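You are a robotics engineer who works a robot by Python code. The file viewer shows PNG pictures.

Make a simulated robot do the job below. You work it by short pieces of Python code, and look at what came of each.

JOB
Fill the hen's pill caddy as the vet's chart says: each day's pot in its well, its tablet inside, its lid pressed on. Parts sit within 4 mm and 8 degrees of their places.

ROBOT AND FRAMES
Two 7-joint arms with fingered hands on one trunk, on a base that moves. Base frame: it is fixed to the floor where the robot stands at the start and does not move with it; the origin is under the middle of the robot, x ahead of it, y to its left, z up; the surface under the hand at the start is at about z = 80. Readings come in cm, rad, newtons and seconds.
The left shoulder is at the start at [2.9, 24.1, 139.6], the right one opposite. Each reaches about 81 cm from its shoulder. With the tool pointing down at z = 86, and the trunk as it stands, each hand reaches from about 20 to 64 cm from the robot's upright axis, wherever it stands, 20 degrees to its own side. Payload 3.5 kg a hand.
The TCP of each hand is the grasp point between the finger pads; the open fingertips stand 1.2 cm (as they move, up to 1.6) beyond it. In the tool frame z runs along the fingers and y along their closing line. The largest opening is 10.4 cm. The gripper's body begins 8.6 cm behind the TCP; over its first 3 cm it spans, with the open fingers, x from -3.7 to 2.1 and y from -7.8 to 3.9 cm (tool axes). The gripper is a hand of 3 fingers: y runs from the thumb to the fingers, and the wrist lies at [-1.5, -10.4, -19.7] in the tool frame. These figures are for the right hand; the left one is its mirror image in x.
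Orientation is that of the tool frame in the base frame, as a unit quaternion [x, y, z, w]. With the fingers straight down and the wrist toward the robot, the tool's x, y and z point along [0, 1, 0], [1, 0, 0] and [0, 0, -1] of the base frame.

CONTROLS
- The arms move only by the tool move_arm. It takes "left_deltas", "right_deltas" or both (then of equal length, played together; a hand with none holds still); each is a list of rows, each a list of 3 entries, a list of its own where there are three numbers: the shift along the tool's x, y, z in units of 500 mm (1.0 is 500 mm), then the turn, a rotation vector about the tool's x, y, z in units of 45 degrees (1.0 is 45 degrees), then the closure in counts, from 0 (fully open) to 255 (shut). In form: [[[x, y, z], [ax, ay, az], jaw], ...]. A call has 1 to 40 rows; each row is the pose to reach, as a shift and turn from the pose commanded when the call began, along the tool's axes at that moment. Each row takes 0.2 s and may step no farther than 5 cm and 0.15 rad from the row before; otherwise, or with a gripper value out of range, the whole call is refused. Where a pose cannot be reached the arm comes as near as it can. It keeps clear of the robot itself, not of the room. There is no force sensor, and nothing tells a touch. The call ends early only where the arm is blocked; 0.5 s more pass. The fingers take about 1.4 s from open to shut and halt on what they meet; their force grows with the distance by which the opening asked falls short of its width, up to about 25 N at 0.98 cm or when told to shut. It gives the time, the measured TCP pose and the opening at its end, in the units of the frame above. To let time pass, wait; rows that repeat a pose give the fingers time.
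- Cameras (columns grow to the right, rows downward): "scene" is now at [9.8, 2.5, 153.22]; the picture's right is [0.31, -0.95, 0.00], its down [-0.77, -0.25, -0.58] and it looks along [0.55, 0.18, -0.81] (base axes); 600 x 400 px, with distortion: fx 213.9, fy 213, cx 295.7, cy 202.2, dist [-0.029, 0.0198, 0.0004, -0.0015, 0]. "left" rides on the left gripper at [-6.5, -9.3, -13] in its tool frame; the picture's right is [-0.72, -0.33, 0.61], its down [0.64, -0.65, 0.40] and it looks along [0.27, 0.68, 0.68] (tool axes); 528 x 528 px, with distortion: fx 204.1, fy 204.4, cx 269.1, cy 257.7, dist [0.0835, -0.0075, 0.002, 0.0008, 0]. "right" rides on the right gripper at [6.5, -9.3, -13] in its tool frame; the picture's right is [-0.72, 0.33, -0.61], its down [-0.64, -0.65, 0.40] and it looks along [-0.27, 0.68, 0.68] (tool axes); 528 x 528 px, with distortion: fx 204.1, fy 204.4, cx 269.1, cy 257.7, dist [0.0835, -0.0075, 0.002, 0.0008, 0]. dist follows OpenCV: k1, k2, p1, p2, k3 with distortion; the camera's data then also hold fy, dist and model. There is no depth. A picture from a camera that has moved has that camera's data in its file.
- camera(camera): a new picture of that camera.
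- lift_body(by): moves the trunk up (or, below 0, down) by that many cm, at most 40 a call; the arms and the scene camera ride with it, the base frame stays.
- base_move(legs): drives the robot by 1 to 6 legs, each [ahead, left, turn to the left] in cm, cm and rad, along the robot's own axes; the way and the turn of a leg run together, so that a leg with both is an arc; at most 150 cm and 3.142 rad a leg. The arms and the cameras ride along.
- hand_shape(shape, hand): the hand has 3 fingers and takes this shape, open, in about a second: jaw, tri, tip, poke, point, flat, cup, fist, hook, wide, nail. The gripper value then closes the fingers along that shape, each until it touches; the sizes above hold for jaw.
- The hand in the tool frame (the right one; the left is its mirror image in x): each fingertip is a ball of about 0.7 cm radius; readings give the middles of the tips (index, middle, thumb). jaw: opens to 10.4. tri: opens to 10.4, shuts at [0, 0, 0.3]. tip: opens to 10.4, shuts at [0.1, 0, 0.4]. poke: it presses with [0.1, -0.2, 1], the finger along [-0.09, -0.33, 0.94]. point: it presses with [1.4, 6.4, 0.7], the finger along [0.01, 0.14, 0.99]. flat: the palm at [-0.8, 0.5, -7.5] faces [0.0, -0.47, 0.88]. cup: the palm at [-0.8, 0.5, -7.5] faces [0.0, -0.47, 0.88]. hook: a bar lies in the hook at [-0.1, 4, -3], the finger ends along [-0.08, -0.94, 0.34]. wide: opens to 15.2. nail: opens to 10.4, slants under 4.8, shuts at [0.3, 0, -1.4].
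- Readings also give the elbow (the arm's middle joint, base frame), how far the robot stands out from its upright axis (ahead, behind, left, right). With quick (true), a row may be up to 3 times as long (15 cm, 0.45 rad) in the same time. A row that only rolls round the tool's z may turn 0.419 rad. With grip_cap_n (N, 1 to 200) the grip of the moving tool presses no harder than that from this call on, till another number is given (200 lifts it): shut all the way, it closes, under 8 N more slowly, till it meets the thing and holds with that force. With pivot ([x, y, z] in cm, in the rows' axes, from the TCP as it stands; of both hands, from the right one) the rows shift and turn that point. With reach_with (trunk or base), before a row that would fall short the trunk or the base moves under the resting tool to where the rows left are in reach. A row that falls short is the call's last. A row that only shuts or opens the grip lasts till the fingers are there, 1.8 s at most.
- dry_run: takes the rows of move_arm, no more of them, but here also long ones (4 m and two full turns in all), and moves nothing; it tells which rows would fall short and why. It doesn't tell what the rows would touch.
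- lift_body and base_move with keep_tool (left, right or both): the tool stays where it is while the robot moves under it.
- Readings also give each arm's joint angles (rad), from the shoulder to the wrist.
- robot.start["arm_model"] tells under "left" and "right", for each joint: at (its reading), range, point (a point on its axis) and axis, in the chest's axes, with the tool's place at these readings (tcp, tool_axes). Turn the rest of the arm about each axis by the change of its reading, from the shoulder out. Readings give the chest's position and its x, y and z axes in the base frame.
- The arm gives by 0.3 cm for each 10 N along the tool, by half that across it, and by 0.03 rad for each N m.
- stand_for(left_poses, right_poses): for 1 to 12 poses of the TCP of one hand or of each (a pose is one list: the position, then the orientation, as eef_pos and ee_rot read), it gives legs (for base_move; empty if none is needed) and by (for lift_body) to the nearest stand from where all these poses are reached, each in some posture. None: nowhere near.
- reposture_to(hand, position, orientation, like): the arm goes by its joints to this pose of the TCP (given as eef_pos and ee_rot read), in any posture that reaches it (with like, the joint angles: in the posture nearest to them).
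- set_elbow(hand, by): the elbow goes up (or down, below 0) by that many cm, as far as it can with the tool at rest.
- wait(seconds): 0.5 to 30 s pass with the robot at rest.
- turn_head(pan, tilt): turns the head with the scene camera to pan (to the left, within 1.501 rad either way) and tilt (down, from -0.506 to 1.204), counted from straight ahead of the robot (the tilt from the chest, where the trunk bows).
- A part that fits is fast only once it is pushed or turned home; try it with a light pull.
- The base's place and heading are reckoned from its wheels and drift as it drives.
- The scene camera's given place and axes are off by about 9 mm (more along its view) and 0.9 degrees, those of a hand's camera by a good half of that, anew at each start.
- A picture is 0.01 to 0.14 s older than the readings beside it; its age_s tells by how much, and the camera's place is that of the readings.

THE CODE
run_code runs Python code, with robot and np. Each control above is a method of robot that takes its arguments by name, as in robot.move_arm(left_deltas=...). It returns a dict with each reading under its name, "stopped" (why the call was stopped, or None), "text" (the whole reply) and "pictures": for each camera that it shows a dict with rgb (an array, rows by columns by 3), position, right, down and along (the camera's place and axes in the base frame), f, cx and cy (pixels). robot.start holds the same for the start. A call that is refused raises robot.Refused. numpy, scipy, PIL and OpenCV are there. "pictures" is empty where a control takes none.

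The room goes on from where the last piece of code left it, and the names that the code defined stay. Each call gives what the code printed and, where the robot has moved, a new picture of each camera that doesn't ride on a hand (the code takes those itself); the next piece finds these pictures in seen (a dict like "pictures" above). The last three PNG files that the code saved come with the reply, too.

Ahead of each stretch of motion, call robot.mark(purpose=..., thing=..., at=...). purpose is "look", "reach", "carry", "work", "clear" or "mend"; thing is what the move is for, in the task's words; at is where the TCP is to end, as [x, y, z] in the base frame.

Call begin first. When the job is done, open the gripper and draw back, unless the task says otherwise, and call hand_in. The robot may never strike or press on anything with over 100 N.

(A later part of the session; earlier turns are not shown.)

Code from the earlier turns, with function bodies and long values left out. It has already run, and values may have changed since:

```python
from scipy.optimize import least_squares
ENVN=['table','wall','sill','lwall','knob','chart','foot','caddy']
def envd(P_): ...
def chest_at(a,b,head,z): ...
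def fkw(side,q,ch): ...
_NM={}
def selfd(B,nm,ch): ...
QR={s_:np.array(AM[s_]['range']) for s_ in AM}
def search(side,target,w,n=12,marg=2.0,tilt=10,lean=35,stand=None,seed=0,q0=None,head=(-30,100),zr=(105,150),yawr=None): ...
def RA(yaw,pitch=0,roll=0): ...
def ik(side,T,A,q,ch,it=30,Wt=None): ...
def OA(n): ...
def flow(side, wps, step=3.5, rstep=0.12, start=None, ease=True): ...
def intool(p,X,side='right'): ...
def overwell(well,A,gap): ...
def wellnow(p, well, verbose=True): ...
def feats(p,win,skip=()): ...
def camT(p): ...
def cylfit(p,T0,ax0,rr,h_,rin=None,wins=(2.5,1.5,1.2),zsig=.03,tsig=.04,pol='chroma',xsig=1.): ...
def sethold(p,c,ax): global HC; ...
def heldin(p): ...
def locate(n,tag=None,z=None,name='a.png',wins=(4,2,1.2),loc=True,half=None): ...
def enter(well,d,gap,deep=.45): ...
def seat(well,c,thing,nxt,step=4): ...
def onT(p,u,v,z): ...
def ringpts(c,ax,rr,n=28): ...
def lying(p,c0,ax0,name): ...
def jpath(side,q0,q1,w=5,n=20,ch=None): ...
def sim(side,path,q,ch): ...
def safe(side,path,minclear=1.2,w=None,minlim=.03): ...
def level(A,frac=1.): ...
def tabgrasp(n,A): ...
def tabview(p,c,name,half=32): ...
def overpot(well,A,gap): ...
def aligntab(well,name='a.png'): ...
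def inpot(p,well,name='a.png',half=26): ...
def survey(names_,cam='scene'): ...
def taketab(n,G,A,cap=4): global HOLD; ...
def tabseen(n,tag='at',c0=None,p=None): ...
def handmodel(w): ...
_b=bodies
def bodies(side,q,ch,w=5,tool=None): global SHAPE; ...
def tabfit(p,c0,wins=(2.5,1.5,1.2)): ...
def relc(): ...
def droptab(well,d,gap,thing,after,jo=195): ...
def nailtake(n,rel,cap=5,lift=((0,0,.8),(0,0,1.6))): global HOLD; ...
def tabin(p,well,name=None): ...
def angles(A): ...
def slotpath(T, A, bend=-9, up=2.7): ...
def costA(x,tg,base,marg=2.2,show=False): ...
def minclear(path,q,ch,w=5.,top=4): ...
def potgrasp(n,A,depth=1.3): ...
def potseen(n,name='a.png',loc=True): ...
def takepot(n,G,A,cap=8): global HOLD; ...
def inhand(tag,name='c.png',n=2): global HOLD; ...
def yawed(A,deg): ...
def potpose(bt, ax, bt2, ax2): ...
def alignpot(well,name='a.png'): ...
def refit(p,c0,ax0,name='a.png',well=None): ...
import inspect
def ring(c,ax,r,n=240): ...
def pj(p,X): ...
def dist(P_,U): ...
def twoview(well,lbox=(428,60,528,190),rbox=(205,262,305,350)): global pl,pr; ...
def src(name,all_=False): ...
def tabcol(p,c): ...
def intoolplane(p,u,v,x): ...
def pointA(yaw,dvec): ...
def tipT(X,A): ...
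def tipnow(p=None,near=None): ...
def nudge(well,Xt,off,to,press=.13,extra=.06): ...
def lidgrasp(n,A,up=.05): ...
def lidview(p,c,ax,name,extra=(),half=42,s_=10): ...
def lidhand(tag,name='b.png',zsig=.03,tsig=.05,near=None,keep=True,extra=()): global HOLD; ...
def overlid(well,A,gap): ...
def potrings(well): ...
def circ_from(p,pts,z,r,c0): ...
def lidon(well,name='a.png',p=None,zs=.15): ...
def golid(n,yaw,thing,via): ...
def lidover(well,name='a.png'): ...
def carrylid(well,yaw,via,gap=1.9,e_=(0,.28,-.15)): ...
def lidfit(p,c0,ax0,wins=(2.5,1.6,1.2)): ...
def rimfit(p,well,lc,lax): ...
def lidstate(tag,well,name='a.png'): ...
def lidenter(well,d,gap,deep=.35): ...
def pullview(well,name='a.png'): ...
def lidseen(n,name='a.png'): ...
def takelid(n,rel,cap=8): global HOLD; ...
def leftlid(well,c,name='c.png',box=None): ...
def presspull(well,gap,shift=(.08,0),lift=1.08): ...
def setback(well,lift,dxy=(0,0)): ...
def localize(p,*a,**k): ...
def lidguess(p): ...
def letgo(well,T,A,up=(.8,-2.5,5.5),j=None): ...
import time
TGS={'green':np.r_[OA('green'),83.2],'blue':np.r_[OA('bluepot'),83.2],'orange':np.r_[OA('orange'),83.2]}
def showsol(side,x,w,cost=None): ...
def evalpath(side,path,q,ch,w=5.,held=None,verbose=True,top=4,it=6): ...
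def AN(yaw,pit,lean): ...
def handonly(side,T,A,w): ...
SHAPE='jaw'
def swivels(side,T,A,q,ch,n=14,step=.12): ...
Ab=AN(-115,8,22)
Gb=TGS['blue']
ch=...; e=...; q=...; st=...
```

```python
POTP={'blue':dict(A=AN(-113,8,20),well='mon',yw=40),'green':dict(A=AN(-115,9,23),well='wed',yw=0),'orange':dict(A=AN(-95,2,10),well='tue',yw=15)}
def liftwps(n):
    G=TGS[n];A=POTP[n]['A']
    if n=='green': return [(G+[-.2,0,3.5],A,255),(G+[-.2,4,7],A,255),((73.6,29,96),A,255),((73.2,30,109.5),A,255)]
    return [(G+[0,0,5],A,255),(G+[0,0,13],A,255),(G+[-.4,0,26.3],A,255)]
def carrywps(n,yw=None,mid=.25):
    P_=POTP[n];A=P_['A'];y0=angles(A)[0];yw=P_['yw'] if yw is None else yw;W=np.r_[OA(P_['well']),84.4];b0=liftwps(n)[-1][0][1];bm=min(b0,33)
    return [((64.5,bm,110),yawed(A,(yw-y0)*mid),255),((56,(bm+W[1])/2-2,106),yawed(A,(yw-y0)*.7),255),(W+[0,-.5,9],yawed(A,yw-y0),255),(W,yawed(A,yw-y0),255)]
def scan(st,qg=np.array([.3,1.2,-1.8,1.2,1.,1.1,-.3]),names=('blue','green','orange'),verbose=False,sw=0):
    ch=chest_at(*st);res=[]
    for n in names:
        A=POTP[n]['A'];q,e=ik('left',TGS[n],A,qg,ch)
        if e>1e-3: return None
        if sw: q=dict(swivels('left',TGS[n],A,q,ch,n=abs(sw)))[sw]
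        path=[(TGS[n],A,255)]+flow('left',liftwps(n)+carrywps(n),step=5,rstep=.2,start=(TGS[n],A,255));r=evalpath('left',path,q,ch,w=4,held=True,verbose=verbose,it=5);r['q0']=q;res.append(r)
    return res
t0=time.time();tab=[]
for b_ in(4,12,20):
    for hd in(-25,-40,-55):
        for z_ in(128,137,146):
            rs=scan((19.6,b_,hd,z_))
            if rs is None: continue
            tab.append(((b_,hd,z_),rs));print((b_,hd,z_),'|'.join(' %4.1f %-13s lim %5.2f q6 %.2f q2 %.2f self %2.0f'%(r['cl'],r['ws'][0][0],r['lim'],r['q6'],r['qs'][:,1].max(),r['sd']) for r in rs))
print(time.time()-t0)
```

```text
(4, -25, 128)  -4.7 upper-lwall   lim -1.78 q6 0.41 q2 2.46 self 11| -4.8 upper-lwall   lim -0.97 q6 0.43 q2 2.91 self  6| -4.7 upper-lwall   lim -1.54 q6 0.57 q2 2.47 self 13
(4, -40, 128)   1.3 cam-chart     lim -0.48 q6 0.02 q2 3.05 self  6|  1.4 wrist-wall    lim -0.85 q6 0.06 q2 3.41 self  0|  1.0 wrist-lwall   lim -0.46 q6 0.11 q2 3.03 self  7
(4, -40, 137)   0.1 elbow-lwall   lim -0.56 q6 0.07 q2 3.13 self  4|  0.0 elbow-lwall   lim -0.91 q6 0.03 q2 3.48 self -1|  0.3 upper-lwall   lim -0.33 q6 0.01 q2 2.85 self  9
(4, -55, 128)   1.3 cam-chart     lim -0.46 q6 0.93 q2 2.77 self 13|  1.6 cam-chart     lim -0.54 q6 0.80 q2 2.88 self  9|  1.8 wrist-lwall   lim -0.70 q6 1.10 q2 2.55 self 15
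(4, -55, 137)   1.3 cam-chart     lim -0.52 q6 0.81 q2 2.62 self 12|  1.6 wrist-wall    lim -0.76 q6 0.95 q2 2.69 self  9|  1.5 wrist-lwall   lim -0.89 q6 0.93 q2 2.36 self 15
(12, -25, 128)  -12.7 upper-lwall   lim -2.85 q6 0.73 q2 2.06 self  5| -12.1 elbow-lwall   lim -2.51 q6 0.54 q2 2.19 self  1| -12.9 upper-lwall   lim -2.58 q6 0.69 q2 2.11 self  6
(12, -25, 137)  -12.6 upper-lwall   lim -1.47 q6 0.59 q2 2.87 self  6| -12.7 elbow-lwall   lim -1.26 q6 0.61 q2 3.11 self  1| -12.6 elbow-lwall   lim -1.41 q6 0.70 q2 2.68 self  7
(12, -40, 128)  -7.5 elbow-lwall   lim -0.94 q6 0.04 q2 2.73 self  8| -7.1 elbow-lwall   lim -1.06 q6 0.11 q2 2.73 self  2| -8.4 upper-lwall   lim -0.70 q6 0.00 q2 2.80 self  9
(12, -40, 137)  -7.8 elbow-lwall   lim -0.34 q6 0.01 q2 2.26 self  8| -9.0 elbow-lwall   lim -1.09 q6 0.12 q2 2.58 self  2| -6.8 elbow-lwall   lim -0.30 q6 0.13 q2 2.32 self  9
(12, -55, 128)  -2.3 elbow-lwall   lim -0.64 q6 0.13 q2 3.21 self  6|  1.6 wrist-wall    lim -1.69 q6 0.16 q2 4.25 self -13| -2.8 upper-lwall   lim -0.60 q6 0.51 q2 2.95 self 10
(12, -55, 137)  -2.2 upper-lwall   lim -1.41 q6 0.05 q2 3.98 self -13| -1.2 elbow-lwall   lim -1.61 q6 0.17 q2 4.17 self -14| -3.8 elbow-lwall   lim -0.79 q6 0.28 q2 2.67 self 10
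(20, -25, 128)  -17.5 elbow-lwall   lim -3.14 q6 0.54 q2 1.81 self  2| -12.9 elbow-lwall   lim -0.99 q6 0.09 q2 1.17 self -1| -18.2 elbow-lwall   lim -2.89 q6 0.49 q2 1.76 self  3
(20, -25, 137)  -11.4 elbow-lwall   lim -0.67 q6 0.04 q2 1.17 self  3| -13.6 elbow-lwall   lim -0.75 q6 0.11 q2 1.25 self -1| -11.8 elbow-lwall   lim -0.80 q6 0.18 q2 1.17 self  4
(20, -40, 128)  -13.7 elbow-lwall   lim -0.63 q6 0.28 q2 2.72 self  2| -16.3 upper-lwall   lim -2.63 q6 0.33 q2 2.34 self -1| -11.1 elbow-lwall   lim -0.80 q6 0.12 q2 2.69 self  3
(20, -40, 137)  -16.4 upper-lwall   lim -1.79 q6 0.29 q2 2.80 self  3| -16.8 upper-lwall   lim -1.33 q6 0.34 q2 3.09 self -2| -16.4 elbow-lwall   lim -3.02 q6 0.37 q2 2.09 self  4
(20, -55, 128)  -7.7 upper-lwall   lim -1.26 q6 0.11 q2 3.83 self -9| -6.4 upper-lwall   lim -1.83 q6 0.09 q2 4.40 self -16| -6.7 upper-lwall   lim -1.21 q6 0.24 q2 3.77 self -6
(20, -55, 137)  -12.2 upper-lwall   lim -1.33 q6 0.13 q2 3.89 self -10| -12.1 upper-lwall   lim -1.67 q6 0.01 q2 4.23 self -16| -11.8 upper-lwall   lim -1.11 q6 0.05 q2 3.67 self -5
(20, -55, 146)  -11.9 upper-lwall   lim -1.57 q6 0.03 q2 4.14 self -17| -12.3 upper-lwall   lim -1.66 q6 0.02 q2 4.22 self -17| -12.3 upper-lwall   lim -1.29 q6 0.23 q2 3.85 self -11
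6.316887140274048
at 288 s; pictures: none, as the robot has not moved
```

```python
def clr(side,q,ch,w):
    B,nm,T,A,pts=bodies(side,q,ch,w);D=envd(B[:,:3])-B[:,3:];fg=np.isin(nm,['tip','index','middle','thumb']);D[fg,0]+=5;D[fg,7]+=5
    return D,nm,T,A,pts,B
def best_at(side,target,ch,w,qs0,marg=2.6,pit=(-10,10),lean=(-26,26),yawr=None,fix=None,limm=.2,nfev=30):
    lo=QR[side][:,0]+limm;hi=QR[side][:,1]-limm;lo[3]=.45;out=[]
    def f_(q):
        D,nm,T,A,pts,B=clr(side,q,ch,w);an=angles(A);big=np.isin(nm,['forearm','elbow','upper'])*.7
        r=[(T-target)*3,np.maximum(0,marg-(D-big[:,None]).min(0))*2,[max(0,3-selfd(B,nm,ch).min()),max(0,A[2,2]+.3)*60]]
        if fix is None: r.append([max(0,an[1]-pit[1],pit[0]-an[1]),max(0,an[2]-lean[1],lean[0]-an[2]),an[1]*.02,an[2]*.015])
        else: r.append([(an[1]-fix[0])*.8,(an[2]-fix[1])*.8])
        if yawr is not None: r.append([max(0,abs((an[0]-(yawr[0]+yawr[1])/2+180)%360-180)-(yawr[1]-yawr[0])/2)*.5])
        return np.concatenate(r)
    for q in qs0:
        so=least_squares(f_,np.clip(q,lo+.01,hi-.01),bounds=(lo,hi),max_nfev=nfev,ftol=1e-3);out.append((so.cost,so.x))
    out.sort(key=lambda a:a[0]);return out
def descq(side,q,ch,w,tg=None):
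    D,nm,T,A,pts,B=clr(side,q,ch,w);k=np.argsort(D.min(0))[:2]
    return 'ang %s q %s el %s %s%s'%(angles(A).round(0),q.round(2),pts[3].round(0),[(str(nm[D[:,c_].argmin()])+'-'+ENVN[c_],round(float(D[:,c_].min()),1)) for c_ in k],'' if tg is None else ' err %.1f'%np.linalg.norm(T-tg))
t0=time.time();rng=np.random.default_rng(0)
Qs=[np.array([.3,1.2,-1.8,1.2,1.,1.1,-.3]),np.array([1.5,1.0,-2.2,1.0,1.,1.1,-.3]),np.array([2.3,1.0,2.1,1.4,1.1,1.3,-.3])]
Qw=[np.array(v) for v in([0,.9,0,2.,.5,-1.2,0],[-.4,1.2,.5,2.,0,-1.,0.],[.3,1.9,-1,2.,-1.,-1.,1.],[0,1.9,-1.5,2.,2.4,1.5,-.3],[-.5,.6,1.,1.8,0,-1.2,0])]
for st in[(19.7,0,-25,125),(19.7,0,-35,130),(19.7,8,-25,130),(19.7,8,-35,135),(19.7,16,-25,135),(19.7,16,-35,142),(19.7,-6,-35,122)]:
    ch=chest_at(*st);print(st)
    for n in('blue','green'):
        c_,q=best_at('left',TGS[n],ch,5.,Qs,yawr=(-130,-80))[0];print('  ',n,round(c_,1),descq('left',q,ch,5.,TGS[n]))
    W=np.r_[OA('mon'),84.4];c_,q=best_at('left',W,ch,4.,Qw,fix=(8,20),yawr=(-60,60))[0];print('   mon',round(c_,1),descq('left',q,ch,4.,W))
print(time.time()-t0)
```

```text
(19.7, 0, -25, 125)
   blue 2.5 ang [-111.  -10.    9.] q [ 1.65  1.39 -2.28  1.43 -0.79  0.79  1.12] el [ 54.  43. 123.] [('cam-chart', 1.8), ('wrist-wall', 2.0)] err 0.3
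   green 2.3 ang [-111.   -7.   13.] q [ 1.7   1.25 -2.37  1.53 -0.69  0.61  1.15] el [ 57.  40. 123.] [('cam-chart', 1.8), ('wrist-wall', 2.0)] err 0.2
   mon 0.0 ang [50.  8. 20.] q [-0.7   0.27  0.49  2.3  -0.33 -1.57  1.03] el [ 22.  36. 103.] [('index-foot', 3.6), ('index-chart', 3.9)] err 0.0
(19.7, 0, -35, 130)
   blue 2.9 ang [-111.   -6.   14.] q [ 1.21  1.5  -2.17  1.29 -0.21  0.72  0.51] el [ 57.  40. 126.] [('cam-chart', 1.7), ('wrist-wall', 1.9)] err 0.2
   green 1.9 ang [-115.   -9.   14.] q [ 1.02  1.43 -1.81  1.49 -0.71  0.55  0.98] el [ 58.  38. 125.] [('index-foot', 2.0), ('cam-chart', 2.2)] err 0.3
   mon 0.0 ang [-1.  8. 20.] q [-0.17  1.53 -1.66  2.05  2.47  1.45 -0.53] el [ 53.  42. 126.] [('tip-foot', 3.3), ('index-chart', 4.0)] err 0.0
(19.7, 8, -25, 130)
   blue 1.5 ang [-113.   -6.   14.] q [ 1.49  1.14 -2.37  1.35 -0.34  0.57  0.78] el [ 58.  46. 126.] [('cam-chart', 2.0), ('wrist-wall', 2.1)] err 0.2
   green 1.2 ang [-115.   -6.   16.] q [ 1.47  0.99 -2.29  1.4  -0.45  0.45  0.96] el [ 60.  42. 125.] [('index-foot', 2.1), ('cam-chart', 2.3)] err 0.2
   mon 0.0 ang [28.  8. 20.] q [-0.77  0.29  0.16  2.25 -0.55 -1.31  1.07] el [ 20.  44. 109.] [('index-foot', 3.2), ('forearm-knob', 3.3)] err 0.0
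(19.7, 8, -35, 135)
   blue 2.1 ang [-111.   -1.   17.] q [ 1.05  1.24 -2.17  1.19  0.17  0.65  0.29] el [ 60.  43. 127.] [('cam-chart', 1.8), ('wrist-wall', 2.0)] err 0.1
   green 3.1 ang [-111.    1.   19.] q [ 1.16  1.12 -2.24  1.28  0.29  0.5   0.27] el [ 62.  40. 127.] [('cam-chart', 1.6), ('wrist-wall', 1.9)] err 0.1
   mon 0.0 ang [28.  8. 20.] q [ 0.44  1.25 -1.93  2.07  0.04 -1.65  2.64] el [ 55.  46. 123.] [('index-foot', 3.2), ('elbow-lwall', 3.3)] err 0.0
(19.7, 16, -25, 135)
   blue 1.7 ang [-115.  -10.   12.] q [ 1.35  0.82 -2.36  1.2  -0.32  0.45  0.91] el [ 60.  46. 127.] [('index-foot', 2.0), ('wrist-wall', 2.2)] err 0.2
   green 1.5 ang [-114.   -4.   18.] q [ 1.29  0.7  -2.27  1.15 -0.14  0.39  0.79] el [ 61.  43. 125.] [('cam-chart', 2.1), ('index-foot', 2.2)] err 0.2
   mon 0.0 ang [22.  8. 20.] q [-0.62  0.07  0.01  2.06 -0.81 -1.19  1.  ] el [ 19.  45. 109.] [('tip-foot', 3.2), ('elbow-lwall', 3.3)] err 0.0
(19.7, 16, -35, 142)
   blue 1.4 ang [-113.   -1.   19.] q [ 0.93  0.89 -2.25  0.92  0.49  0.63  0.12] el [ 61.  43. 128.] [('cam-chart', 2.0), ('wrist-wall', 2.2)] err 0.2
   green 2.6 ang [-114.   -3.   20.] q [ 1.    0.77 -2.2   0.97  0.41  0.43  0.22] el [ 62.  39. 128.] [('cam-chart', 1.8), ('wrist-wall', 2.2)] err 0.4
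   mon 0.0 ang [-5.  8. 20.] q [ 0.61  0.86 -2.36  1.8  -0.18 -1.65  2.57] el [ 56.  46. 123.] [('elbow-lwall', 3.3), ('wrist-knob', 3.3)] err 0.0
(19.7, -6, -35, 122)
   blue 3.4 ang [-119.   -9.   21.] q [ 2.45  1.13  2.33  1.43  0.7   0.96 -0.33] el [ 62.  28. 128.] [('index-foot', 1.7), ('cam-chart', 2.1)] err 0.6
   green 4.1 ang [-110.  -10.   10.] q [ 1.15  1.72 -1.73  1.64 -0.85  0.76  1.19] el [ 54.  36. 122.] [('cam-chart', 1.5), ('wrist-wall', 1.9)] err 0.3
   mon 0.0 ang [60.  8. 20.] q [ 0.21  1.91 -1.65  2.24  0.37 -1.17  2.8 ] el [ 55.  35. 129.] [('index-foot', 4.0), ('index-chart', 4.2)] err 0.0
17.148486614227295
at 288 s; pictures: none, as the robot has not moved
```

```python
print([s for k,s in src('handmodel') if k==46][0])
SHP={'left':'jaw','right':'jaw'}
def bodies(side,q,ch,w=5,tool=None):
    global SHAPE
    sv=SHAPE;SHAPE=SHP[side]
    _NM.clear();out=_b(side,q,ch,w,tool);SHAPE=sv;return out
SHP['left']=SHP['right']='nail';t0=time.time()
TB={'pink':(72.7,47.5),'w2':(76.5,46),'w3':(66,48)}
for n,xy_ in TB.items():
    tg=np.r_[xy_,79.35]
    for side,hd in(('left',(-70,30)),('right',(20,110))):
        out=search(side,tg,2.9,n=12,marg=2.2,head=hd,zr=(112,160),seed=5,tilt=8,lean=25);print(n,side)
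        for c_,x in out[:3]: showsol(side,x,2.9,c_)
SHP['left']=SHP['right']='jaw';print(time.time()-t0)
```

```text
pink left
0.67 stand [ 17.  17. -48. 120.] ang [60. -8. 13.] q [ 2.29  0.89  2.47  1.88  1.15 -0.35  2.75] el [ 68.  33. 127.] [('cam-wall', 1.5), ('index-wall', 1.7), ('palm-wall', 1.9)] self 16.9
0.74 stand [ 14.  -2. -30. 121.] ang [-43.  -5.  18.] q [ 0.6   1.67 -1.59  1.21  0.48  0.37  0.76] el [ 47.  42. 121.] [('flange-chart', 1.3), ('wrist-lwall', 1.7), ('cam-chart', 1.8)] self 19.9
0.74 stand [ 18.  -4. -24. 123.] ang [-42.  -5.  18.] q [-0.74  1.59 -0.24  1.16  0.4   0.37  0.76] el [ 47.  42. 121.] [('flange-chart', 1.3), ('wrist-lwall', 1.7), ('cam-chart', 1.8)] self 19.9
pink right
0.02 stand [ 11.  24.  79. 130.] ang [114.  -4. -11.] q [ 0.78  1.33 -1.66  1.18 -0.14  0.35  1.1 ] el [ 64.  24. 122.] [('index-lwall', 2.1), ('wrist-wall', 2.2), ('cam-chart', 2.3)] self 19.2
0.02 stand [ 17.  13.  83. 138.] ang [114.  -4. -11.] q [ 0.74  0.87 -1.72  0.69 -0.01  0.35  1.1 ] el [ 64.  24. 121.] [('index-lwall', 2.1), ('wrist-wall', 2.2), ('cam-chart', 2.3)] self 15.5
3.76 stand [ 20.   9.  97. 136.] ang [58. -7. 15.] q [ 0.62  1.18 -1.74  1.05 -1.39 -0.12 -2.5 ] el [ 69.  25. 124.] [('cam-chart', -0.3), ('middle-wall', 1.0), ('palm-wall', 1.1)] self 18.3
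w2 left
2.01 stand [ 17.  -3. -23. 117.] ang [-56.  -2.  25.] q [ 0.07  1.71 -0.91  1.3   0.37  0.42  0.58] el [ 47.  44. 118.] [('middle-wall', 1.1), ('forearm-chart', 1.5), ('cam-chart', 1.6)] self 19.8
2.01 stand [ 18.  -3. -24. 122.] ang [-56.  -2.  25.] q [-0.32  1.55 -0.52  1.16  0.29  0.43  0.58] el [ 47.  43. 118.] [('middle-wall', 1.1), ('forearm-chart', 1.6), ('cam-chart', 1.6)] self 19.9
2.01 stand [ 17.  -1. -27. 128.] ang [-56.  -2.  25.] q [ 0.09  1.34 -0.91  0.96  0.19  0.43  0.58] el [ 47.  43. 119.] [('middle-wall', 1.1), ('forearm-chart', 1.6), ('cam-chart', 1.6)] self 19.3
w2 right
0.07 stand [ 14.   6.  99. 123.] ang [104.  -3. -21.] q [-0.67  1.71 -0.46  1.41  1.77  0.28 -0.31] el [ 66.  24. 124.] [('flange-wall', 2.1), ('cam-chart', 2.2), ('wrist-wall', 2.2)] self 19.8
0.08 stand [ 15.  27.  91. 136.] ang [105.  -7. -20.] q [-0.65  1.17 -0.31  1.25  0.98  0.14 -0.2 ] el [ 66.  25. 124.] [('cam-chart', 2.1), ('wrist-wall', 2.1), ('flange-wall', 2.2)] self 18.5
0.13 stand [ 12.  19.  80. 132.] ang [103.  -8. -17.] q [ 0.97  1.19 -1.96  1.1   0.28  0.08  0.91] el [ 65.  24. 123.] [('flange-wall', 1.8), ('cam-chart', 2.0), ('wrist-wall', 2.1)] self 18.4
w3 left
0.49 stand [ 20.  13. -36. 136.] ang [159.  -7.   3.] q [ 0.97  1.1  -2.29  1.02 -0.88  0.9  -0.19] el [ 61.  44. 125.] [('cam-wall', 1.1), ('cam-lwall', 1.6), ('palm-chart', 1.9)] self 17.8
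0.8 stand [ 20. -18.  -6. 124.] ang [ 5.  8. -4.] q [ 0.75  0.7   1.56  0.51  0.16 -1.13 -1.44] el [ 43.  26. 107.] [('thumb-chart', 1.5), ('thumb-foot', 1.5), ('palm-chart', 1.7)] self 14.9
0.8 stand [ 16. -16. -13. 114.] ang [ 5.  6. -3.] q [ 0.19  1.67 -0.99  1.03  0.27  0.47  1.67] el [ 37.  34. 115.] [('thumb-chart', 1.5), ('thumb-foot', 1.6), ('palm-chart', 1.7)] self 19.9
w3 right
0.07 stand [ 16.  27.  81. 141.] ang [164.  -8.   1.] q [ 0.71  0.8  -1.9   0.58 -0.29  0.87  0.74] el [ 62.  36. 123.] [('tip-foot', 1.9), ('wrist-wall', 1.9), ('palm-chart', 2.0)] self 14.7
0.16 stand [ 14.  25.  79. 134.] ang [163.  -8.   1.] q [ 0.83  1.04 -1.7   0.93 -0.68  0.87  1.  ] el [ 65.  32. 121.] [('wrist-wall', 1.7), ('tip-foot', 1.9), ('palm-chart', 2.0)] self 17.2
0.36 stand [ 20.  27.  70. 136.] ang [169.  -7.   3.] q [1.2  0.1  2.47 0.93 1.51 1.19 0.22] el [ 57.  45. 122.] [('forearm-chart', 2.0), ('wrist-wall', 2.0), ('tip-foot', 2.1)] self 7.8
53.81971001625061
at 288 s; pictures: none, as the robot has not moved
```

```python
def liftclr(q,st,w=5.,dzs=(0,4,7,9,11,14,18),side='left'):
    ch=chest_at(*st);B,nm,T,A,pts=bodies(side,q,ch,w);out=[]
    for dz in dzs:
        D=envd(B[:,:3]+[0,0,dz])-B[:,3:];fg=np.isin(nm,['tip','index','middle','thumb']);D[fg,0]+=5;D[:,2]+=0;out.append(D)
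    return np.min(out,0),nm,T,A,pts,B
def optgrasp(n,st,q0,dzs,marg=2.6):
    lo=QR['left'][:,0]+.25;hi=QR['left'][:,1]-.25;lo[3]=.55;lo[5]=.45
    def f_(q):
        D,nm,T,A,pts,B=liftclr(q,st,dzs=dzs);an=angles(A);big=np.isin(nm,['forearm','elbow','upper'])*1.5
        return np.concatenate([(T-TGS[n])*6,np.maximum(0,marg-(D-big[:,None]).min(0))*2,[max(0,3-selfd(B,nm,chest_at(*st)).min()),max(0,abs(an[1])-6),max(0,abs(an[2])-23),an[1]*.03,an[2]*.01]])
    so=least_squares(f_,np.clip(q0,lo+.01,hi-.01),bounds=(lo,hi),max_nfev=60,ftol=1e-4);q=so.x
    D,nm,T,A,pts,B=liftclr(q,st,dzs=dzs);k=np.argsort(D.min(0))[:3];fa=D[nm=='forearm',5].min();ew=D[np.isin(nm,['elbow','upper']),3].min()
    return so.cost,q,'ang %s q %s el %s %s fa %.1f ew %.1f'%(angles(A).round(0),q.round(2),pts[3].round(0),[(str(nm[D[:,c_].argmin()])+'-'+ENVN[c_],round(float(D[:,c_].min()),1)) for c_ in k],fa,ew)
t0=time.time();GR={}
for st in[(19.7,4,-30,130),(19.7,10,-30,134),(19.7,4,-40,134),(19.7,10,-40,138),(19.7,16,-40,140),(19.7,14,-32,138),(19.7,10,-48,140)]:
    print(st);GR[st]={}
    for n in('blue','green','orange'):
        c_,q,s_=optgrasp(n,st,np.array([1.,1.1,-2.1,1.1,.5,.7,.1]),(0,3) if n=='green' else (0,4,7,9,11,14));GR[st][n]=q;print('  ',n,round(c_,1),s_)
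print(time.time()-t0)
```

```text
(19.7, 4, -30, 130)
   blue 5.8 ang [-114.   -7.   13.] q [ 1.27  1.35 -2.11  1.34 -0.49  0.67  0.8 ] el [ 57.  44. 125.] [('cam-chart', 1.3), ('wrist-wall', 1.7), ('index-foot', 2.1)] fa 2.8 ew 6.1
   green 3.5 ang [-114.   -6.   14.] q [ 1.44  1.2  -2.27  1.45 -0.5   0.49  0.96] el [ 60.  40. 125.] [('cam-chart', 1.7), ('wrist-wall', 1.8), ('index-foot', 2.1)] fa 3.2 ew 9.7
   orange 4.2 ang [-113.   -6.   16.] q [ 1.25  1.37 -2.25  1.09 -0.14  0.86  0.39] el [ 56.  44. 125.] [('wrist-wall', 1.7), ('cam-lwall', 2.2), ('index-foot', 2.8)] fa 3.1 ew 3.6
(19.7, 10, -30, 134)
   blue 6.2 ang [-114.   -0.   17.] q [ 1.23  1.11 -2.31  1.18  0.11  0.66  0.37] el [ 60.  45. 126.] [('cam-chart', 1.3), ('wrist-wall', 1.4), ('index-foot', 2.4)] fa 2.8 ew 4.8
   green 2.9 ang [-115.   -6.   14.] q [ 1.24  0.99 -2.14  1.29 -0.45  0.45  0.95] el [ 61.  41. 126.] [('wrist-wall', 1.7), ('index-foot', 2.0), ('cam-chart', 2.1)] fa 3.6 ew 8.3
   orange 11.3 ang [-99.  -7.   8.] q [ 1.18  1.21 -2.24  1.11 -0.11  0.65  0.75] el [ 58.  47. 127.] [('wrist-wall', 1.4), ('elbow-lwall', 2.2), ('cam-chart', 2.3)] fa 3.8 ew 2.2
(19.7, 4, -40, 134)
   blue 5.3 ang [-115.    0.   18.] q [ 0.89  1.37 -2.13  1.13  0.3   0.82  0.08] el [ 61.  39. 127.] [('cam-chart', 1.3), ('wrist-wall', 1.6), ('index-foot', 2.4)] fa 2.8 ew 9.6
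   green 6.9 ang [-107.    6.   16.] q [ 1.04  1.29 -2.22  1.25  0.45  0.69  0.16] el [ 62.  37. 127.] [('cam-chart', 1.1), ('wrist-wall', 1.5), ('index-foot', 3.0)] fa 2.6 ew 12.8
   orange 2.0 ang [-96.  -6.   9.] q [ 0.81  1.41 -2.14  1.02  0.35  0.8   0.36] el [ 60.  40. 128.] [('cam-chart', 1.8), ('wrist-wall', 2.1), ('wrist-lwall', 4.1)] fa 3.3 ew 7.1
(19.7, 10, -40, 138)
   blue 4.6 ang [-116.    0.   19.] q [ 0.82  1.19 -2.08  1.06  0.36  0.73  0.08] el [ 61.  42. 128.] [('cam-chart', 1.5), ('wrist-wall', 1.6), ('index-foot', 2.3)] fa 3.0 ew 7.7
   green 5.4 ang [-109.    5.   18.] q [ 0.99  1.07 -2.24  1.13  0.62  0.64  0.07] el [ 63.  38. 127.] [('cam-chart', 1.3), ('wrist-wall', 1.6), ('index-foot', 2.8)] fa 2.8 ew 11.5
   orange 0.9 ang [-97.  -6.  10.] q [ 0.8   1.27 -2.14  1.03  0.42  0.67  0.32] el [ 61.  44. 129.] [('cam-chart', 2.1), ('wrist-wall', 2.3), ('wrist-lwall', 3.9)] fa 3.6 ew 4.7
(19.7, 16, -40, 140)
   blue 4.1 ang [-116.    2.   20.] q [ 0.86  1.06 -2.14  1.02  0.5   0.69  0.02] el [ 62.  44. 127.] [('cam-chart', 1.5), ('wrist-wall', 1.8), ('index-foot', 2.3)] fa 3.0 ew 5.0
   green 5.2 ang [-110.    3.   18.] q [ 0.96  0.93 -2.15  1.08  0.56  0.5   0.14] el [ 63.  40. 127.] [('cam-chart', 1.3), ('wrist-wall', 1.6), ('index-foot', 2.6)] fa 2.8 ew 9.0
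   orange 2.8 ang [-101.   -6.   11.] q [ 0.94  1.14 -2.3   1.07  0.56  0.57  0.23] el [ 62.  46. 130.] [('wrist-wall', 2.2), ('cam-chart', 2.5), ('elbow-lwall', 3.0)] fa 4.0 ew 3.0
(19.7, 14, -32, 138)
   blue 5.7 ang [-115.   -1.   17.] q [ 1.01  1.   -2.11  1.05  0.08  0.62  0.39] el [ 60.  46. 126.] [('cam-chart', 1.4), ('wrist-wall', 1.4), ('index-foot', 2.3)] fa 2.9 ew 4.0
   green 2.3 ang [-115.   -6.   15.] q [ 1.01  0.87 -1.91  1.12 -0.58  0.45  1.03] el [ 61.  42. 125.] [('cam-chart', 2.0), ('index-foot', 2.0), ('wrist-wall', 2.1)] fa 3.5 ew 7.9
   orange 9.8 ang [-103.   -6.   10.] q [ 1.06  1.06 -2.29  1.    0.18  0.63  0.52] el [ 60.  47. 128.] [('wrist-wall', 1.3), ('elbow-lwall', 2.3), ('cam-chart', 3.0)] fa 4.0 ew 2.3
(19.7, 10, -48, 140)
   blue 4.8 ang [-117.   -6.   17.] q [ 0.66  1.26 -2.05  1.12  0.53  0.63 -0.08] el [ 64.  38. 130.] [('cam-chart', 1.6), ('wrist-wall', 1.7), ('index-foot', 1.8)] fa 4.0 ew 10.9
   green 2.8 ang [-113.    2.   20.] q [ 0.76  1.17 -2.09  1.15  0.75  0.63 -0.16] el [ 65.  36. 129.] [('cam-chart', 1.6), ('wrist-wall', 2.1), ('index-foot', 2.4)] fa 3.1 ew 13.7
   orange 0.3 ang [-99.  -6.  11.] q [ 0.42  1.27 -1.96  0.94  0.7   0.78  0.11] el [ 63.  40. 129.] [('cam-chart', 2.3), ('wrist-wall', 2.4), ('index-foot', 4.0)] fa 3.8 ew 7.2
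15.556405782699585
at 288 s; pictures: none, as the robot has not moved
```

```python
def ik3(side,T,A,q,ch,q3):
    q=np.array(q,float);q[2]=q3;return ik(side,T,A,q,ch,it=25,Wt=np.array([1,1,0,1,1,1,1.]))
def gridgrasp(n,st,yaws,pits,leans,q3s,top=4,T=None):
    ch=chest_at(*st);out=[];q=np.array([.8,1.2,-2.1,1.05,.6,.7,0.]);T=TGS[n] if T is None else T
    for q3 in q3s:
        for yw in yaws:
            for pt in pits:
                for ln in leans:
                    qq,e=ik3('left',T,AN(yw,pt,ln),q,ch,q3)
                    if e>1e-3 or qq[5]<.35 or qq[3]<.5: continue
                    D,nm,_,A,pts,B=liftclr(qq,st,dzs=(0,3) if n=='green' else (0,5,8,10,12,15));big=np.isin(nm,['forearm','elbow','upper'])*.8;m=(D-big[:,None]).min(0)
                    sc=min((m[1]+min(m[5],m[6]))/2,m[[2,3,4]].min(),m[1]+.3,m[5]+.3,m[6]);out.append((sc,yw,pt,ln,q3,qq,m,pts[3]))
    out.sort(key=lambda a:-a[0])
    for o_ in out[:top]: print('  ',n,round(o_[0],2),o_[1:5],o_[5].round(2),'wall %.1f sill %.1f lwall %.1f chart %.1f foot %.1f'%tuple(o_[6][[1,2,3,5,6]]),'el',o_[7].round(0))
    return out
t0=time.time()
for st in[(19.7,12,-45,139),(19.7,14,-52,140)]:
    print(st)
    gridgrasp('blue',st,(-108,-114,-120),(-3,0,4),(16,19,22,25),(-2.3,-2.0,-1.7))
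    gridgrasp('green',st,(-108,-114,-120),(-3,0,4),(16,19,22,25),(-2.3,-2.0,-1.7))
    gridgrasp('orange',st,(-94,-100,-106,-112),(-4,0),(10,14,18),(-2.3,-2.0,-1.7))
print(time.time()-t0)
```

```text
(19.7, 12, -45, 139)
   blue 1.56 (-120, 4, 25, -1.7) [ 0.43  1.2  -1.7   0.97  0.42  0.86 -0.12] wall 2.0 sill 6.3 lwall 5.7 chart 1.3 foot 2.0 el [ 61.  43. 126.]
   blue 1.56 (-120, 4, 25, -2.0) [ 0.61  1.18 -2.    0.97  0.61  0.9  -0.2 ] wall 2.0 sill 6.3 lwall 6.8 chart 1.3 foot 2.0 el [ 62.  41. 127.]
   blue 1.56 (-120, 4, 25, -2.3) [ 0.77  1.13 -2.3   0.97  0.8   0.95 -0.28] wall 2.1 sill 6.3 lwall 7.5 chart 1.3 foot 2.0 el [ 63.  40. 127.]
   blue 1.55 (-120, 0, 22, -2.3) [ 0.85  1.17 -2.3   1.07  0.7   0.8  -0.22] wall 1.8 sill 5.9 lwall 8.3 chart 1.3 foot 1.9 el [ 64.  40. 128.]
   green 1.97 (-114, 4, 22, -2.3) [ 0.95  1.09 -2.3   1.16  0.85  0.66 -0.21] wall 2.1 sill 7.5 lwall 11.5 chart 1.8 foot 2.3 el [ 65.  37. 128.]
   green 1.91 (-114, 4, 22, -2.0) [ 0.78  1.14 -2.    1.16  0.61  0.6  -0.08] wall 2.0 sill 7.9 lwall 9.7 chart 1.8 foot 2.3 el [ 64.  39. 127.]
   green 1.77 (-120, 4, 25, -2.3) [ 0.93  1.07 -2.3   1.11  0.8   0.73 -0.25] wall 1.5 sill 7.8 lwall 11.7 chart 2.4 foot 2.0 el [ 65.  37. 127.]
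   green 1.73 (-120, 0, 25, -2.3) [ 0.97  1.1  -2.3   1.2   0.8   0.61 -0.3 ] wall 2.2 sill 7.0 lwall 11.4 chart 2.2 foot 1.7 el [ 65.  37. 128.]
   orange 2.94 (-100, -4, 14, -2.3) [ 0.76  1.26 -2.3   1.04  0.84  0.76 -0.02] wall 3.2 sill 11.6 lwall 3.4 chart 2.7 foot 3.8 el [ 63.  42. 129.]
   orange 2.83 (-100, -4, 14, -2.0) [ 0.57  1.29 -2.    1.04  0.66  0.71  0.06] wall 3.1 sill 11.6 lwall 3.1 chart 2.5 foot 3.8 el [ 62.  44. 129.]
   orange 2.71 (-100, -4, 14, -1.7) [ 0.36  1.31 -1.7   1.04  0.5   0.68  0.14] wall 3.1 sill 11.6 lwall 2.7 chart 2.4 foot 3.8 el [ 61.  45. 129.]
   orange 2.49 (-106, -4, 18, -2.0) [ 0.55  1.28 -2.    1.02  0.68  0.76 -0.08] wall 3.4 sill 11.9 lwall 2.5 chart 2.3 foot 3.2 el [ 62.  44. 129.]
(19.7, 14, -52, 140)
   blue 1.59 (-120, 0, 22, -2.3) [ 0.71  1.2  -2.3   1.09  0.93  0.85 -0.36] wall 2.0 sill 5.9 lwall 8.4 chart 1.3 foot 1.9 el [ 66.  38. 129.]
   blue 1.58 (-120, 0, 22, -2.0) [ 0.53  1.24 -2.    1.09  0.75  0.79 -0.29] wall 1.9 sill 5.9 lwall 8.4 chart 1.3 foot 1.9 el [ 65.  40. 129.]
   blue 1.57 (-114, 4, 19, -2.3) [ 0.68  1.18 -2.3   1.03  0.97  0.93 -0.24] wall 1.8 sill 5.5 lwall 8.6 chart 1.4 foot 2.5 el [ 66.  38. 128.]
   blue 1.56 (-120, 4, 25, -2.3) [ 0.63  1.15 -2.3   0.99  1.01  1.   -0.39] wall 2.2 sill 6.3 lwall 7.5 chart 1.3 foot 2.0 el [ 65.  38. 127.]
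   green 2.06 (-114, 4, 22, -2.3) [ 0.84  1.13 -2.3   1.18  1.05  0.72 -0.35] wall 2.3 sill 7.3 lwall 13.1 chart 1.8 foot 2.3 el [ 67.  35. 128.]
   green 2.0 (-114, 4, 22, -2.0) [ 0.66  1.18 -2.    1.18  0.86  0.64 -0.26] wall 2.2 sill 7.6 lwall 11.2 chart 1.8 foot 2.3 el [ 66.  37. 128.]
   green 1.94 (-114, 4, 22, -1.7) [ 0.47  1.2  -1.7   1.18  0.66  0.59 -0.16] wall 2.1 sill 7.9 lwall 9.7 chart 1.8 foot 2.3 el [ 65.  39. 128.]
   green 1.84 (-120, 4, 25, -2.3) [ 0.82  1.12 -2.3   1.13  0.99  0.78 -0.38] wall 1.7 sill 7.6 lwall 13.3 chart 2.8 foot 2.0 el [ 67.  35. 128.]
   orange 3.17 (-100, -4, 14, -2.3) [ 0.59  1.26 -2.3   1.06  1.09  0.84 -0.16] wall 3.4 sill 11.6 lwall 3.6 chart 2.9 foot 3.8 el [ 65.  40. 129.]
   orange 3.14 (-100, -4, 14, -2.0) [ 0.4   1.3  -2.    1.06  0.94  0.78 -0.11] wall 3.3 sill 11.6 lwall 3.6 chart 2.9 foot 3.8 el [ 64.  42. 130.]
   orange 3.05 (-100, -4, 14, -1.7) [ 0.2   1.31 -1.7   1.06  0.8   0.73 -0.05] wall 3.3 sill 11.6 lwall 3.4 chart 2.8 foot 3.8 el [ 64.  43. 130.]
   orange 2.63 (-94, 0, 10, -2.3) [ 0.54  1.22 -2.3   0.96  1.12  0.94  0.01] wall 2.9 sill 11.9 lwall 2.6 chart 2.8 foot 4.7 el [ 65.  40. 128.]
4.225689649581909
at 288 s; pictures: none, as the robot has not moved
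```

```python
exec(inspect.getsource(gridgrasp).replace("(0,3) if n=='green' else","(0,2.5) if n!='orange' else"))
st=(19.7,13,-52,140);t0=time.time()
ob=gridgrasp('blue',st,(-96,-102,-108,-114,-120),(-6,-3,0,3),(8,11,14,17,20,23),(-2.1,),top=8)
og=gridgrasp('green',st,(-96,-102,-108,-114,-120),(-6,-3,0,3),(8,11,14,17,20,23),(-2.1,),top=8)
oo=gridgrasp('orange',st,(-96,-102,-108),(-6,-3,0,3),(8,11,14,17,20),(-2.1,),top=8)
print(time.time()-t0)
```

```text
blue 2.16 (-114, 3, 20, -2.1) [ 0.54  1.22 -2.1   1.04  0.88  0.88 -0.24] wall 2.2 sill 13.9 lwall 8.7 chart 2.1 foot 2.4 el [ 65.  39. 128.]
   blue 2.06 (-114, 0, 20, -2.1) [ 0.58  1.25 -2.1   1.11  0.88  0.78 -0.28] wall 2.7 sill 13.6 lwall 9.2 chart 1.8 foot 2.2 el [ 65.  39. 129.]
   blue 2.0 (-114, 3, 23, -2.1) [ 0.52  1.22 -2.1   1.06  0.96  0.9  -0.35] wall 3.2 sill 14.3 lwall 8.4 chart 1.7 foot 2.3 el [ 65.  39. 128.]
   blue 1.95 (-114, -3, 17, -2.1) [ 0.63  1.27 -2.1   1.16  0.78  0.68 -0.19] wall 2.1 sill 12.7 lwall 9.7 chart 1.8 foot 2.1 el [ 66.  39. 130.]
   blue 1.92 (-114, 0, 17, -2.1) [ 0.6   1.25 -2.1   1.09  0.79  0.78 -0.17] wall 1.6 sill 13.2 lwall 9.4 chart 2.2 foot 2.4 el [ 66.  39. 129.]
   blue 1.88 (-120, 3, 23, -2.1) [ 0.53  1.2  -2.1   0.98  0.84  0.94 -0.3 ] wall 1.7 sill 13.9 lwall 7.8 chart 2.9 foot 2.0 el [ 65.  38. 128.]
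   blue 1.86 (-120, 0, 23, -2.1) [ 0.56  1.23 -2.1   1.07  0.84  0.85 -0.35] wall 2.2 sill 13.7 lwall 8.3 chart 2.7 foot 1.9 el [ 65.  39. 129.]
   blue 1.76 (-114, -6, 17, -2.1) [ 0.66  1.29 -2.1   1.23  0.78  0.58 -0.22] wall 2.5 sill 12.1 lwall 9.6 chart 1.5 foot 1.9 el [ 66.  39. 131.]
   green 1.92 (-114, 3, 23, -2.1) [ 0.71  1.18 -2.1   1.2   0.96  0.66 -0.35] wall 2.7 sill 7.4 lwall 12.3 chart 1.6 foot 2.3 el [ 66.  36. 128.]
   green 1.9 (-114, 0, 20, -2.1) [ 0.76  1.2  -2.1   1.23  0.86  0.56 -0.25] wall 2.1 sill 6.2 lwall 12.3 chart 1.7 foot 2.2 el [ 67.  36. 129.]
   green 1.86 (-114, 3, 20, -2.1) [ 0.73  1.18 -2.1   1.18  0.85  0.65 -0.22] wall 1.7 sill 6.9 lwall 12.5 chart 2.1 foot 2.4 el [ 66.  36. 129.]
   green 1.74 (-120, 0, 23, -2.1) [ 0.75  1.19 -2.1   1.2   0.8   0.62 -0.3 ] wall 1.7 sill 6.5 lwall 12.5 chart 2.9 foot 1.8 el [ 67.  36. 129.]
   green 1.66 (-114, -6, 17, -2.1) [ 0.83  1.22 -2.1   1.31  0.74  0.37 -0.14] wall 1.9 sill 4.2 lwall 12.5 chart 1.4 foot 1.9 el [ 67.  36. 130.]
   green 1.65 (-114, -3, 20, -2.1) [ 0.79  1.21 -2.1   1.29  0.88  0.47 -0.29] wall 2.5 sill 5.5 lwall 12.2 chart 1.4 foot 1.9 el [ 67.  36. 130.]
   green 1.63 (-114, -3, 17, -2.1) [ 0.8   1.21 -2.1   1.26  0.73  0.46 -0.12] wall 1.5 sill 5.0 lwall 12.5 chart 1.8 foot 2.1 el [ 67.  36. 130.]
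   green 1.59 (-114, 0, 23, -2.1) [ 0.74  1.2  -2.1   1.26  0.98  0.57 -0.4 ] wall 3.2 sill 6.7 lwall 12.1 chart 1.3 foot 2.0 el [ 66.  36. 129.]
   orange 3.0 (-102, -6, 14, -2.1) [ 0.46  1.29 -2.1   1.05  0.95  0.78 -0.13] wall 3.1 sill 11.5 lwall 3.8 chart 2.8 foot 3.6 el [ 65.  41. 130.]
   orange 2.97 (-102, -3, 14, -2.1) [ 0.42  1.26 -2.1   0.98  0.97  0.88 -0.1 ] wall 2.9 sill 11.8 lwall 3.1 chart 3.0 foot 3.7 el [ 64.  40. 129.]
   orange 2.77 (-96, -3, 14, -2.1) [ 0.42  1.28 -2.1   1.04  1.07  0.84 -0.12] wall 3.9 sill 11.6 lwall 3.6 chart 2.5 foot 4.2 el [ 64.  41. 129.]
   orange 2.76 (-102, -6, 17, -2.1) [ 0.45  1.3  -2.1   1.08  1.05  0.78 -0.25] wall 4.2 sill 11.6 lwall 3.6 chart 2.5 foot 3.4 el [ 65.  41. 130.]
   orange 2.72 (-108, -6, 17, -2.1) [ 0.45  1.28 -2.1   1.03  0.94  0.82 -0.23] wall 3.2 sill 11.8 lwall 2.7 chart 2.8 foot 3.0 el [ 65.  41. 129.]
   orange 2.69 (-96, -3, 11, -2.1) [ 0.44  1.27 -2.1   1.    0.98  0.84 -0.  ] wall 2.9 sill 11.6 lwall 3.5 chart 2.4 foot 4.3 el [ 64.  40. 129.]
   orange 2.68 (-102, -3, 17, -2.1) [ 0.41  1.27 -2.1   1.01  1.05  0.88 -0.21] wall 4.0 sill 11.9 lwall 2.9 chart 2.4 foot 3.6 el [ 64.  41. 129.]
   orange 2.57 (-96, 0, 14, -2.1) [ 0.38  1.24 -2.1   0.96  1.09  0.94 -0.09] wall 3.8 sill 11.9 lwall 2.6 chart 2.4 foot 4.3 el [ 64.  41. 128.]
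1.6170005798339844
at 288 s; pictures: none, as the robot has not moved
```

```python
Ao=AN(-102,-4,14);Ag=AN(-114,2,21);SH=np.array([73.9,38.2])
def trial(st,dz,A,well,yw,verbose=True):
    ch=chest_at(*st);q,e=ik3('left',np.r_[SH,86],Ao,[.44,1.27,-2.1,1.0,.96,.85,-.1],ch,-2.1);ch2=chest_at(*st[:3],st[3]+dz)
    y0=angles(A)[0];W=np.r_[OA(well),84.4];T0=np.r_[SH,86+dz]
    wps=[(np.r_[SH+[-.3,-.3],104],Ao,255),((71.5,36.5,109.6),Ao,255),((64,35,110),yawed(Ao,12),255),((56,(35+W[1])/2-1.5,105),yawed(A,(yw-y0)*.65),255),(W+[0,-.3,8],yawed(A,yw-y0),255),(W,yawed(A,yw-y0),255)]
    path=flow('left',wps,step=4,rstep=.15,start=(T0,Ao,255));return evalpath('left',path,q,ch2,w=4,held=True,verbose=verbose,top=3)
for st in[(19.7,13,-52,140),(19.7,10,-45,140)]:
  for dz in(0,8,14):
    for well,yw,A in(('tue',-35,Ao),('mon',-10,Ag),('wed',-35,Ag)):
        print(st,dz,well,end=' ');trial(st,dz,A,well,yw)
```

```text
(19.7, 13, -52, 140) 0 tue 19 [('upper-lwall', (-5.7, 12)), ('elbow-lwall', (-5.0, 13)), ('forearm-knob', (2.4, 18))] lim -0.54 (2, 18) q6 0.03 self 5.2 ik 0.0 dq 0.19 q [ 2.04  3.11 -2.78  1.91  0.03 -0.29  0.14] el [ 26.  47. 124.]
(19.7, 13, -52, 140) 0 mon 21 [('upper-lwall', (-5.0, 11)), ('elbow-lwall', (-4.6, 10)), ('load', (2.3, 7))] lim -0.97 (2, 18) q6 0.0 self -1.4 ik 0.0 dq 0.18 q [ 2.25  3.51 -2.43  1.85 -0.11 -0.26  0.12] el [ 20.  37. 121.]
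(19.7, 13, -52, 140) 0 wed 18 [('upper-lwall', (-5.8, 10)), ('elbow-lwall', (-4.9, 11)), ('load', (2.2, 7))] lim -0.86 (2, 16) q6 0.02 self -0.2 ik 0.0 dq 0.27 q [ 2.2   3.43 -2.73  1.94 -0.2  -0.23 -0.04] el [ 21.  39. 121.]
(19.7, 13, -52, 140) 8 tue 17 [('upper-lwall', (-6.9, 8)), ('elbow-lwall', (-5.8, 7)), ('load', (2.4, 5))] lim -0.61 (2, 14) q6 0.0 self 4.0 ik 0.0 dq 0.23 q [ 2.27  3.14 -2.76  1.54  0.21 -0.12 -0.16] el [ 28.  44. 127.]
(19.7, 13, -52, 140) 8 mon 19 [('upper-lwall', (-6.8, 8)), ('elbow-lwall', (-6.2, 7)), ('load', (2.3, 5))] lim -0.98 (2, 16) q6 0.0 self -2.5 ik 0.0 dq 0.23 q [ 2.48  3.48 -2.31  1.46  0.08 -0.06 -0.2 ] el [ 24.  34. 124.]
(19.7, 13, -52, 140) 8 wed 16 [('upper-lwall', (-6.8, 7)), ('elbow-lwall', (-6.2, 8)), ('load', (2.2, 5))] lim -0.91 (2, 13) q6 0.03 self -1.2 ik 0.0 dq 0.31 q [ 2.42  3.43 -2.63  1.55  0.02 -0.03 -0.35] el [ 24.  36. 125.]
(19.7, 13, -52, 140) 14 tue 15 [('elbow-lwall', (-6.3, 6)), ('load', (2.3, 4)), ('wrist-wall', (3.1, 0))] lim -0.68 (2, 11) q6 0.01 self 2.7 ik 0.0 dq 0.42 q [ 2.43  3.06 -2.85  1.18  0.78  0.07 -0.68] el [ 32.  42. 130.]
(19.7, 13, -52, 140) 14 mon 17 [('elbow-lwall', (-6.2, 6)), ('load', (2.4, 4)), ('wrist-wall', (3.1, 0))] lim -0.98 (2, 13) q6 0.05 self -2.9 ik 0.0 dq 0.41 q [ 2.58  3.31 -2.42  1.08  0.69  0.18 -0.71] el [ 29.  35. 128.]
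(19.7, 13, -52, 140) 14 wed 15 [('elbow-lwall', (-5.9, 5)), ('load', (2.3, 4)), ('wrist-wall', (3.1, 0))] lim -0.92 (2, 11) q6 0.02 self -1.5 ik 0.0 dq 0.47 q [ 2.55  3.28 -2.73  1.18  0.66  0.2  -0.88] el [ 29.  36. 128.]
(19.7, 10, -45, 140) 0 tue 19 [('upper-lwall', (-5.9, 13)), ('elbow-lwall', (-5.6, 14)), ('forearm-knob', (2.0, 18))] lim -0.41 (3, 18) q6 0.01 self 10.4 ik 0.0 dq 0.24 q [ 2.01  2.74 -2.97  1.89 -0.46 -0.35  0.86] el [ 30.  51. 126.]
(19.7, 10, -45, 140) 0 mon 21 [('upper-lwall', (-4.7, 12)), ('elbow-lwall', (-4.1, 10)), ('load', (2.3, 7))] lim -0.62 (2, 20) q6 0.02 self 3.9 ik 0.0 dq 0.25 q [ 2.14  3.18 -2.7   1.84 -0.57 -0.37  0.8 ] el [ 21.  42. 122.]
(19.7, 10, -45, 140) 0 wed 18 [('upper-lwall', (-5.6, 11)), ('elbow-lwall', (-5.1, 12)), ('load', (2.2, 7))] lim -0.48 (2, 17) q6 0.05 self 5.8 ik 0.0 dq 0.26 q [ 2.15  3.04 -2.97  1.93 -0.72 -0.37  0.72] el [ 24.  44. 122.]
(19.7, 10, -45, 140) 8 tue 17 [('upper-lwall', (-6.3, 9)), ('elbow-lwall', (-5.8, 8)), ('load', (2.4, 5))] lim -0.36 (3, 15) q6 0.04 self 7.6 ik 0.0 dq 0.25 q [ 2.27  2.92 -2.93  1.52 -0.31 -0.14  0.5 ] el [ 29.  45. 127.]
(19.7, 10, -45, 140) 8 mon 19 [('upper-lwall', (-6.2, 8)), ('elbow-lwall', (-5.4, 7)), ('load', (2.3, 5))] lim -0.75 (2, 18) q6 0.04 self 1.5 ik 0.0 dq 0.25 q [ 2.44  3.32 -2.47  1.45 -0.48 -0.1   0.44] el [ 23.  36. 124.]
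(19.7, 10, -45, 140) 8 wed 16 [('upper-lwall', (-6.3, 8)), ('elbow-lwall', (-5.9, 7)), ('load', (2.2, 5))] lim -0.7 (2, 15) q6 0.04 self 2.1 ik 0.0 dq 0.26 q [ 2.4   3.27 -2.76  1.54 -0.57 -0.06  0.31] el [ 23.  37. 124.]
(19.7, 10, -45, 140) 14 tue 15 [('upper-lwall', (-6.0, 6)), ('elbow-lwall', (-4.9, 5)), ('load', (2.3, 4))] lim -0.43 (2, 12) q6 0.01 self 6.5 ik 0.0 dq 0.25 q [ 2.47  2.96 -2.91  1.16  0.22  0.05 -0.13] el [ 31.  41. 129.]
(19.7, 10, -45, 140) 14 mon 17 [('upper-lwall', (-6.2, 6)), ('elbow-lwall', (-5.7, 7)), ('load', (2.4, 4))] lim -0.79 (2, 14) q6 0.05 self 0.6 ik 0.0 dq 0.26 q [ 2.63  3.26 -2.38  1.06  0.08  0.12 -0.22] el [ 28.  34. 127.]
(19.7, 10, -45, 140) 14 wed 15 [('upper-lwall', (-6.0, 6)), ('elbow-lwall', (-5.1, 5)), ('load', (2.3, 4))] lim -0.74 (2, 12) q6 0.04 self 1.5 ik 0.0 dq 0.33 q [ 2.58  3.25 -2.7   1.16  0.03  0.14 -0.35] el [ 27.  34. 127.]
at 288 s; pictures: none, as the robot has not moved
```

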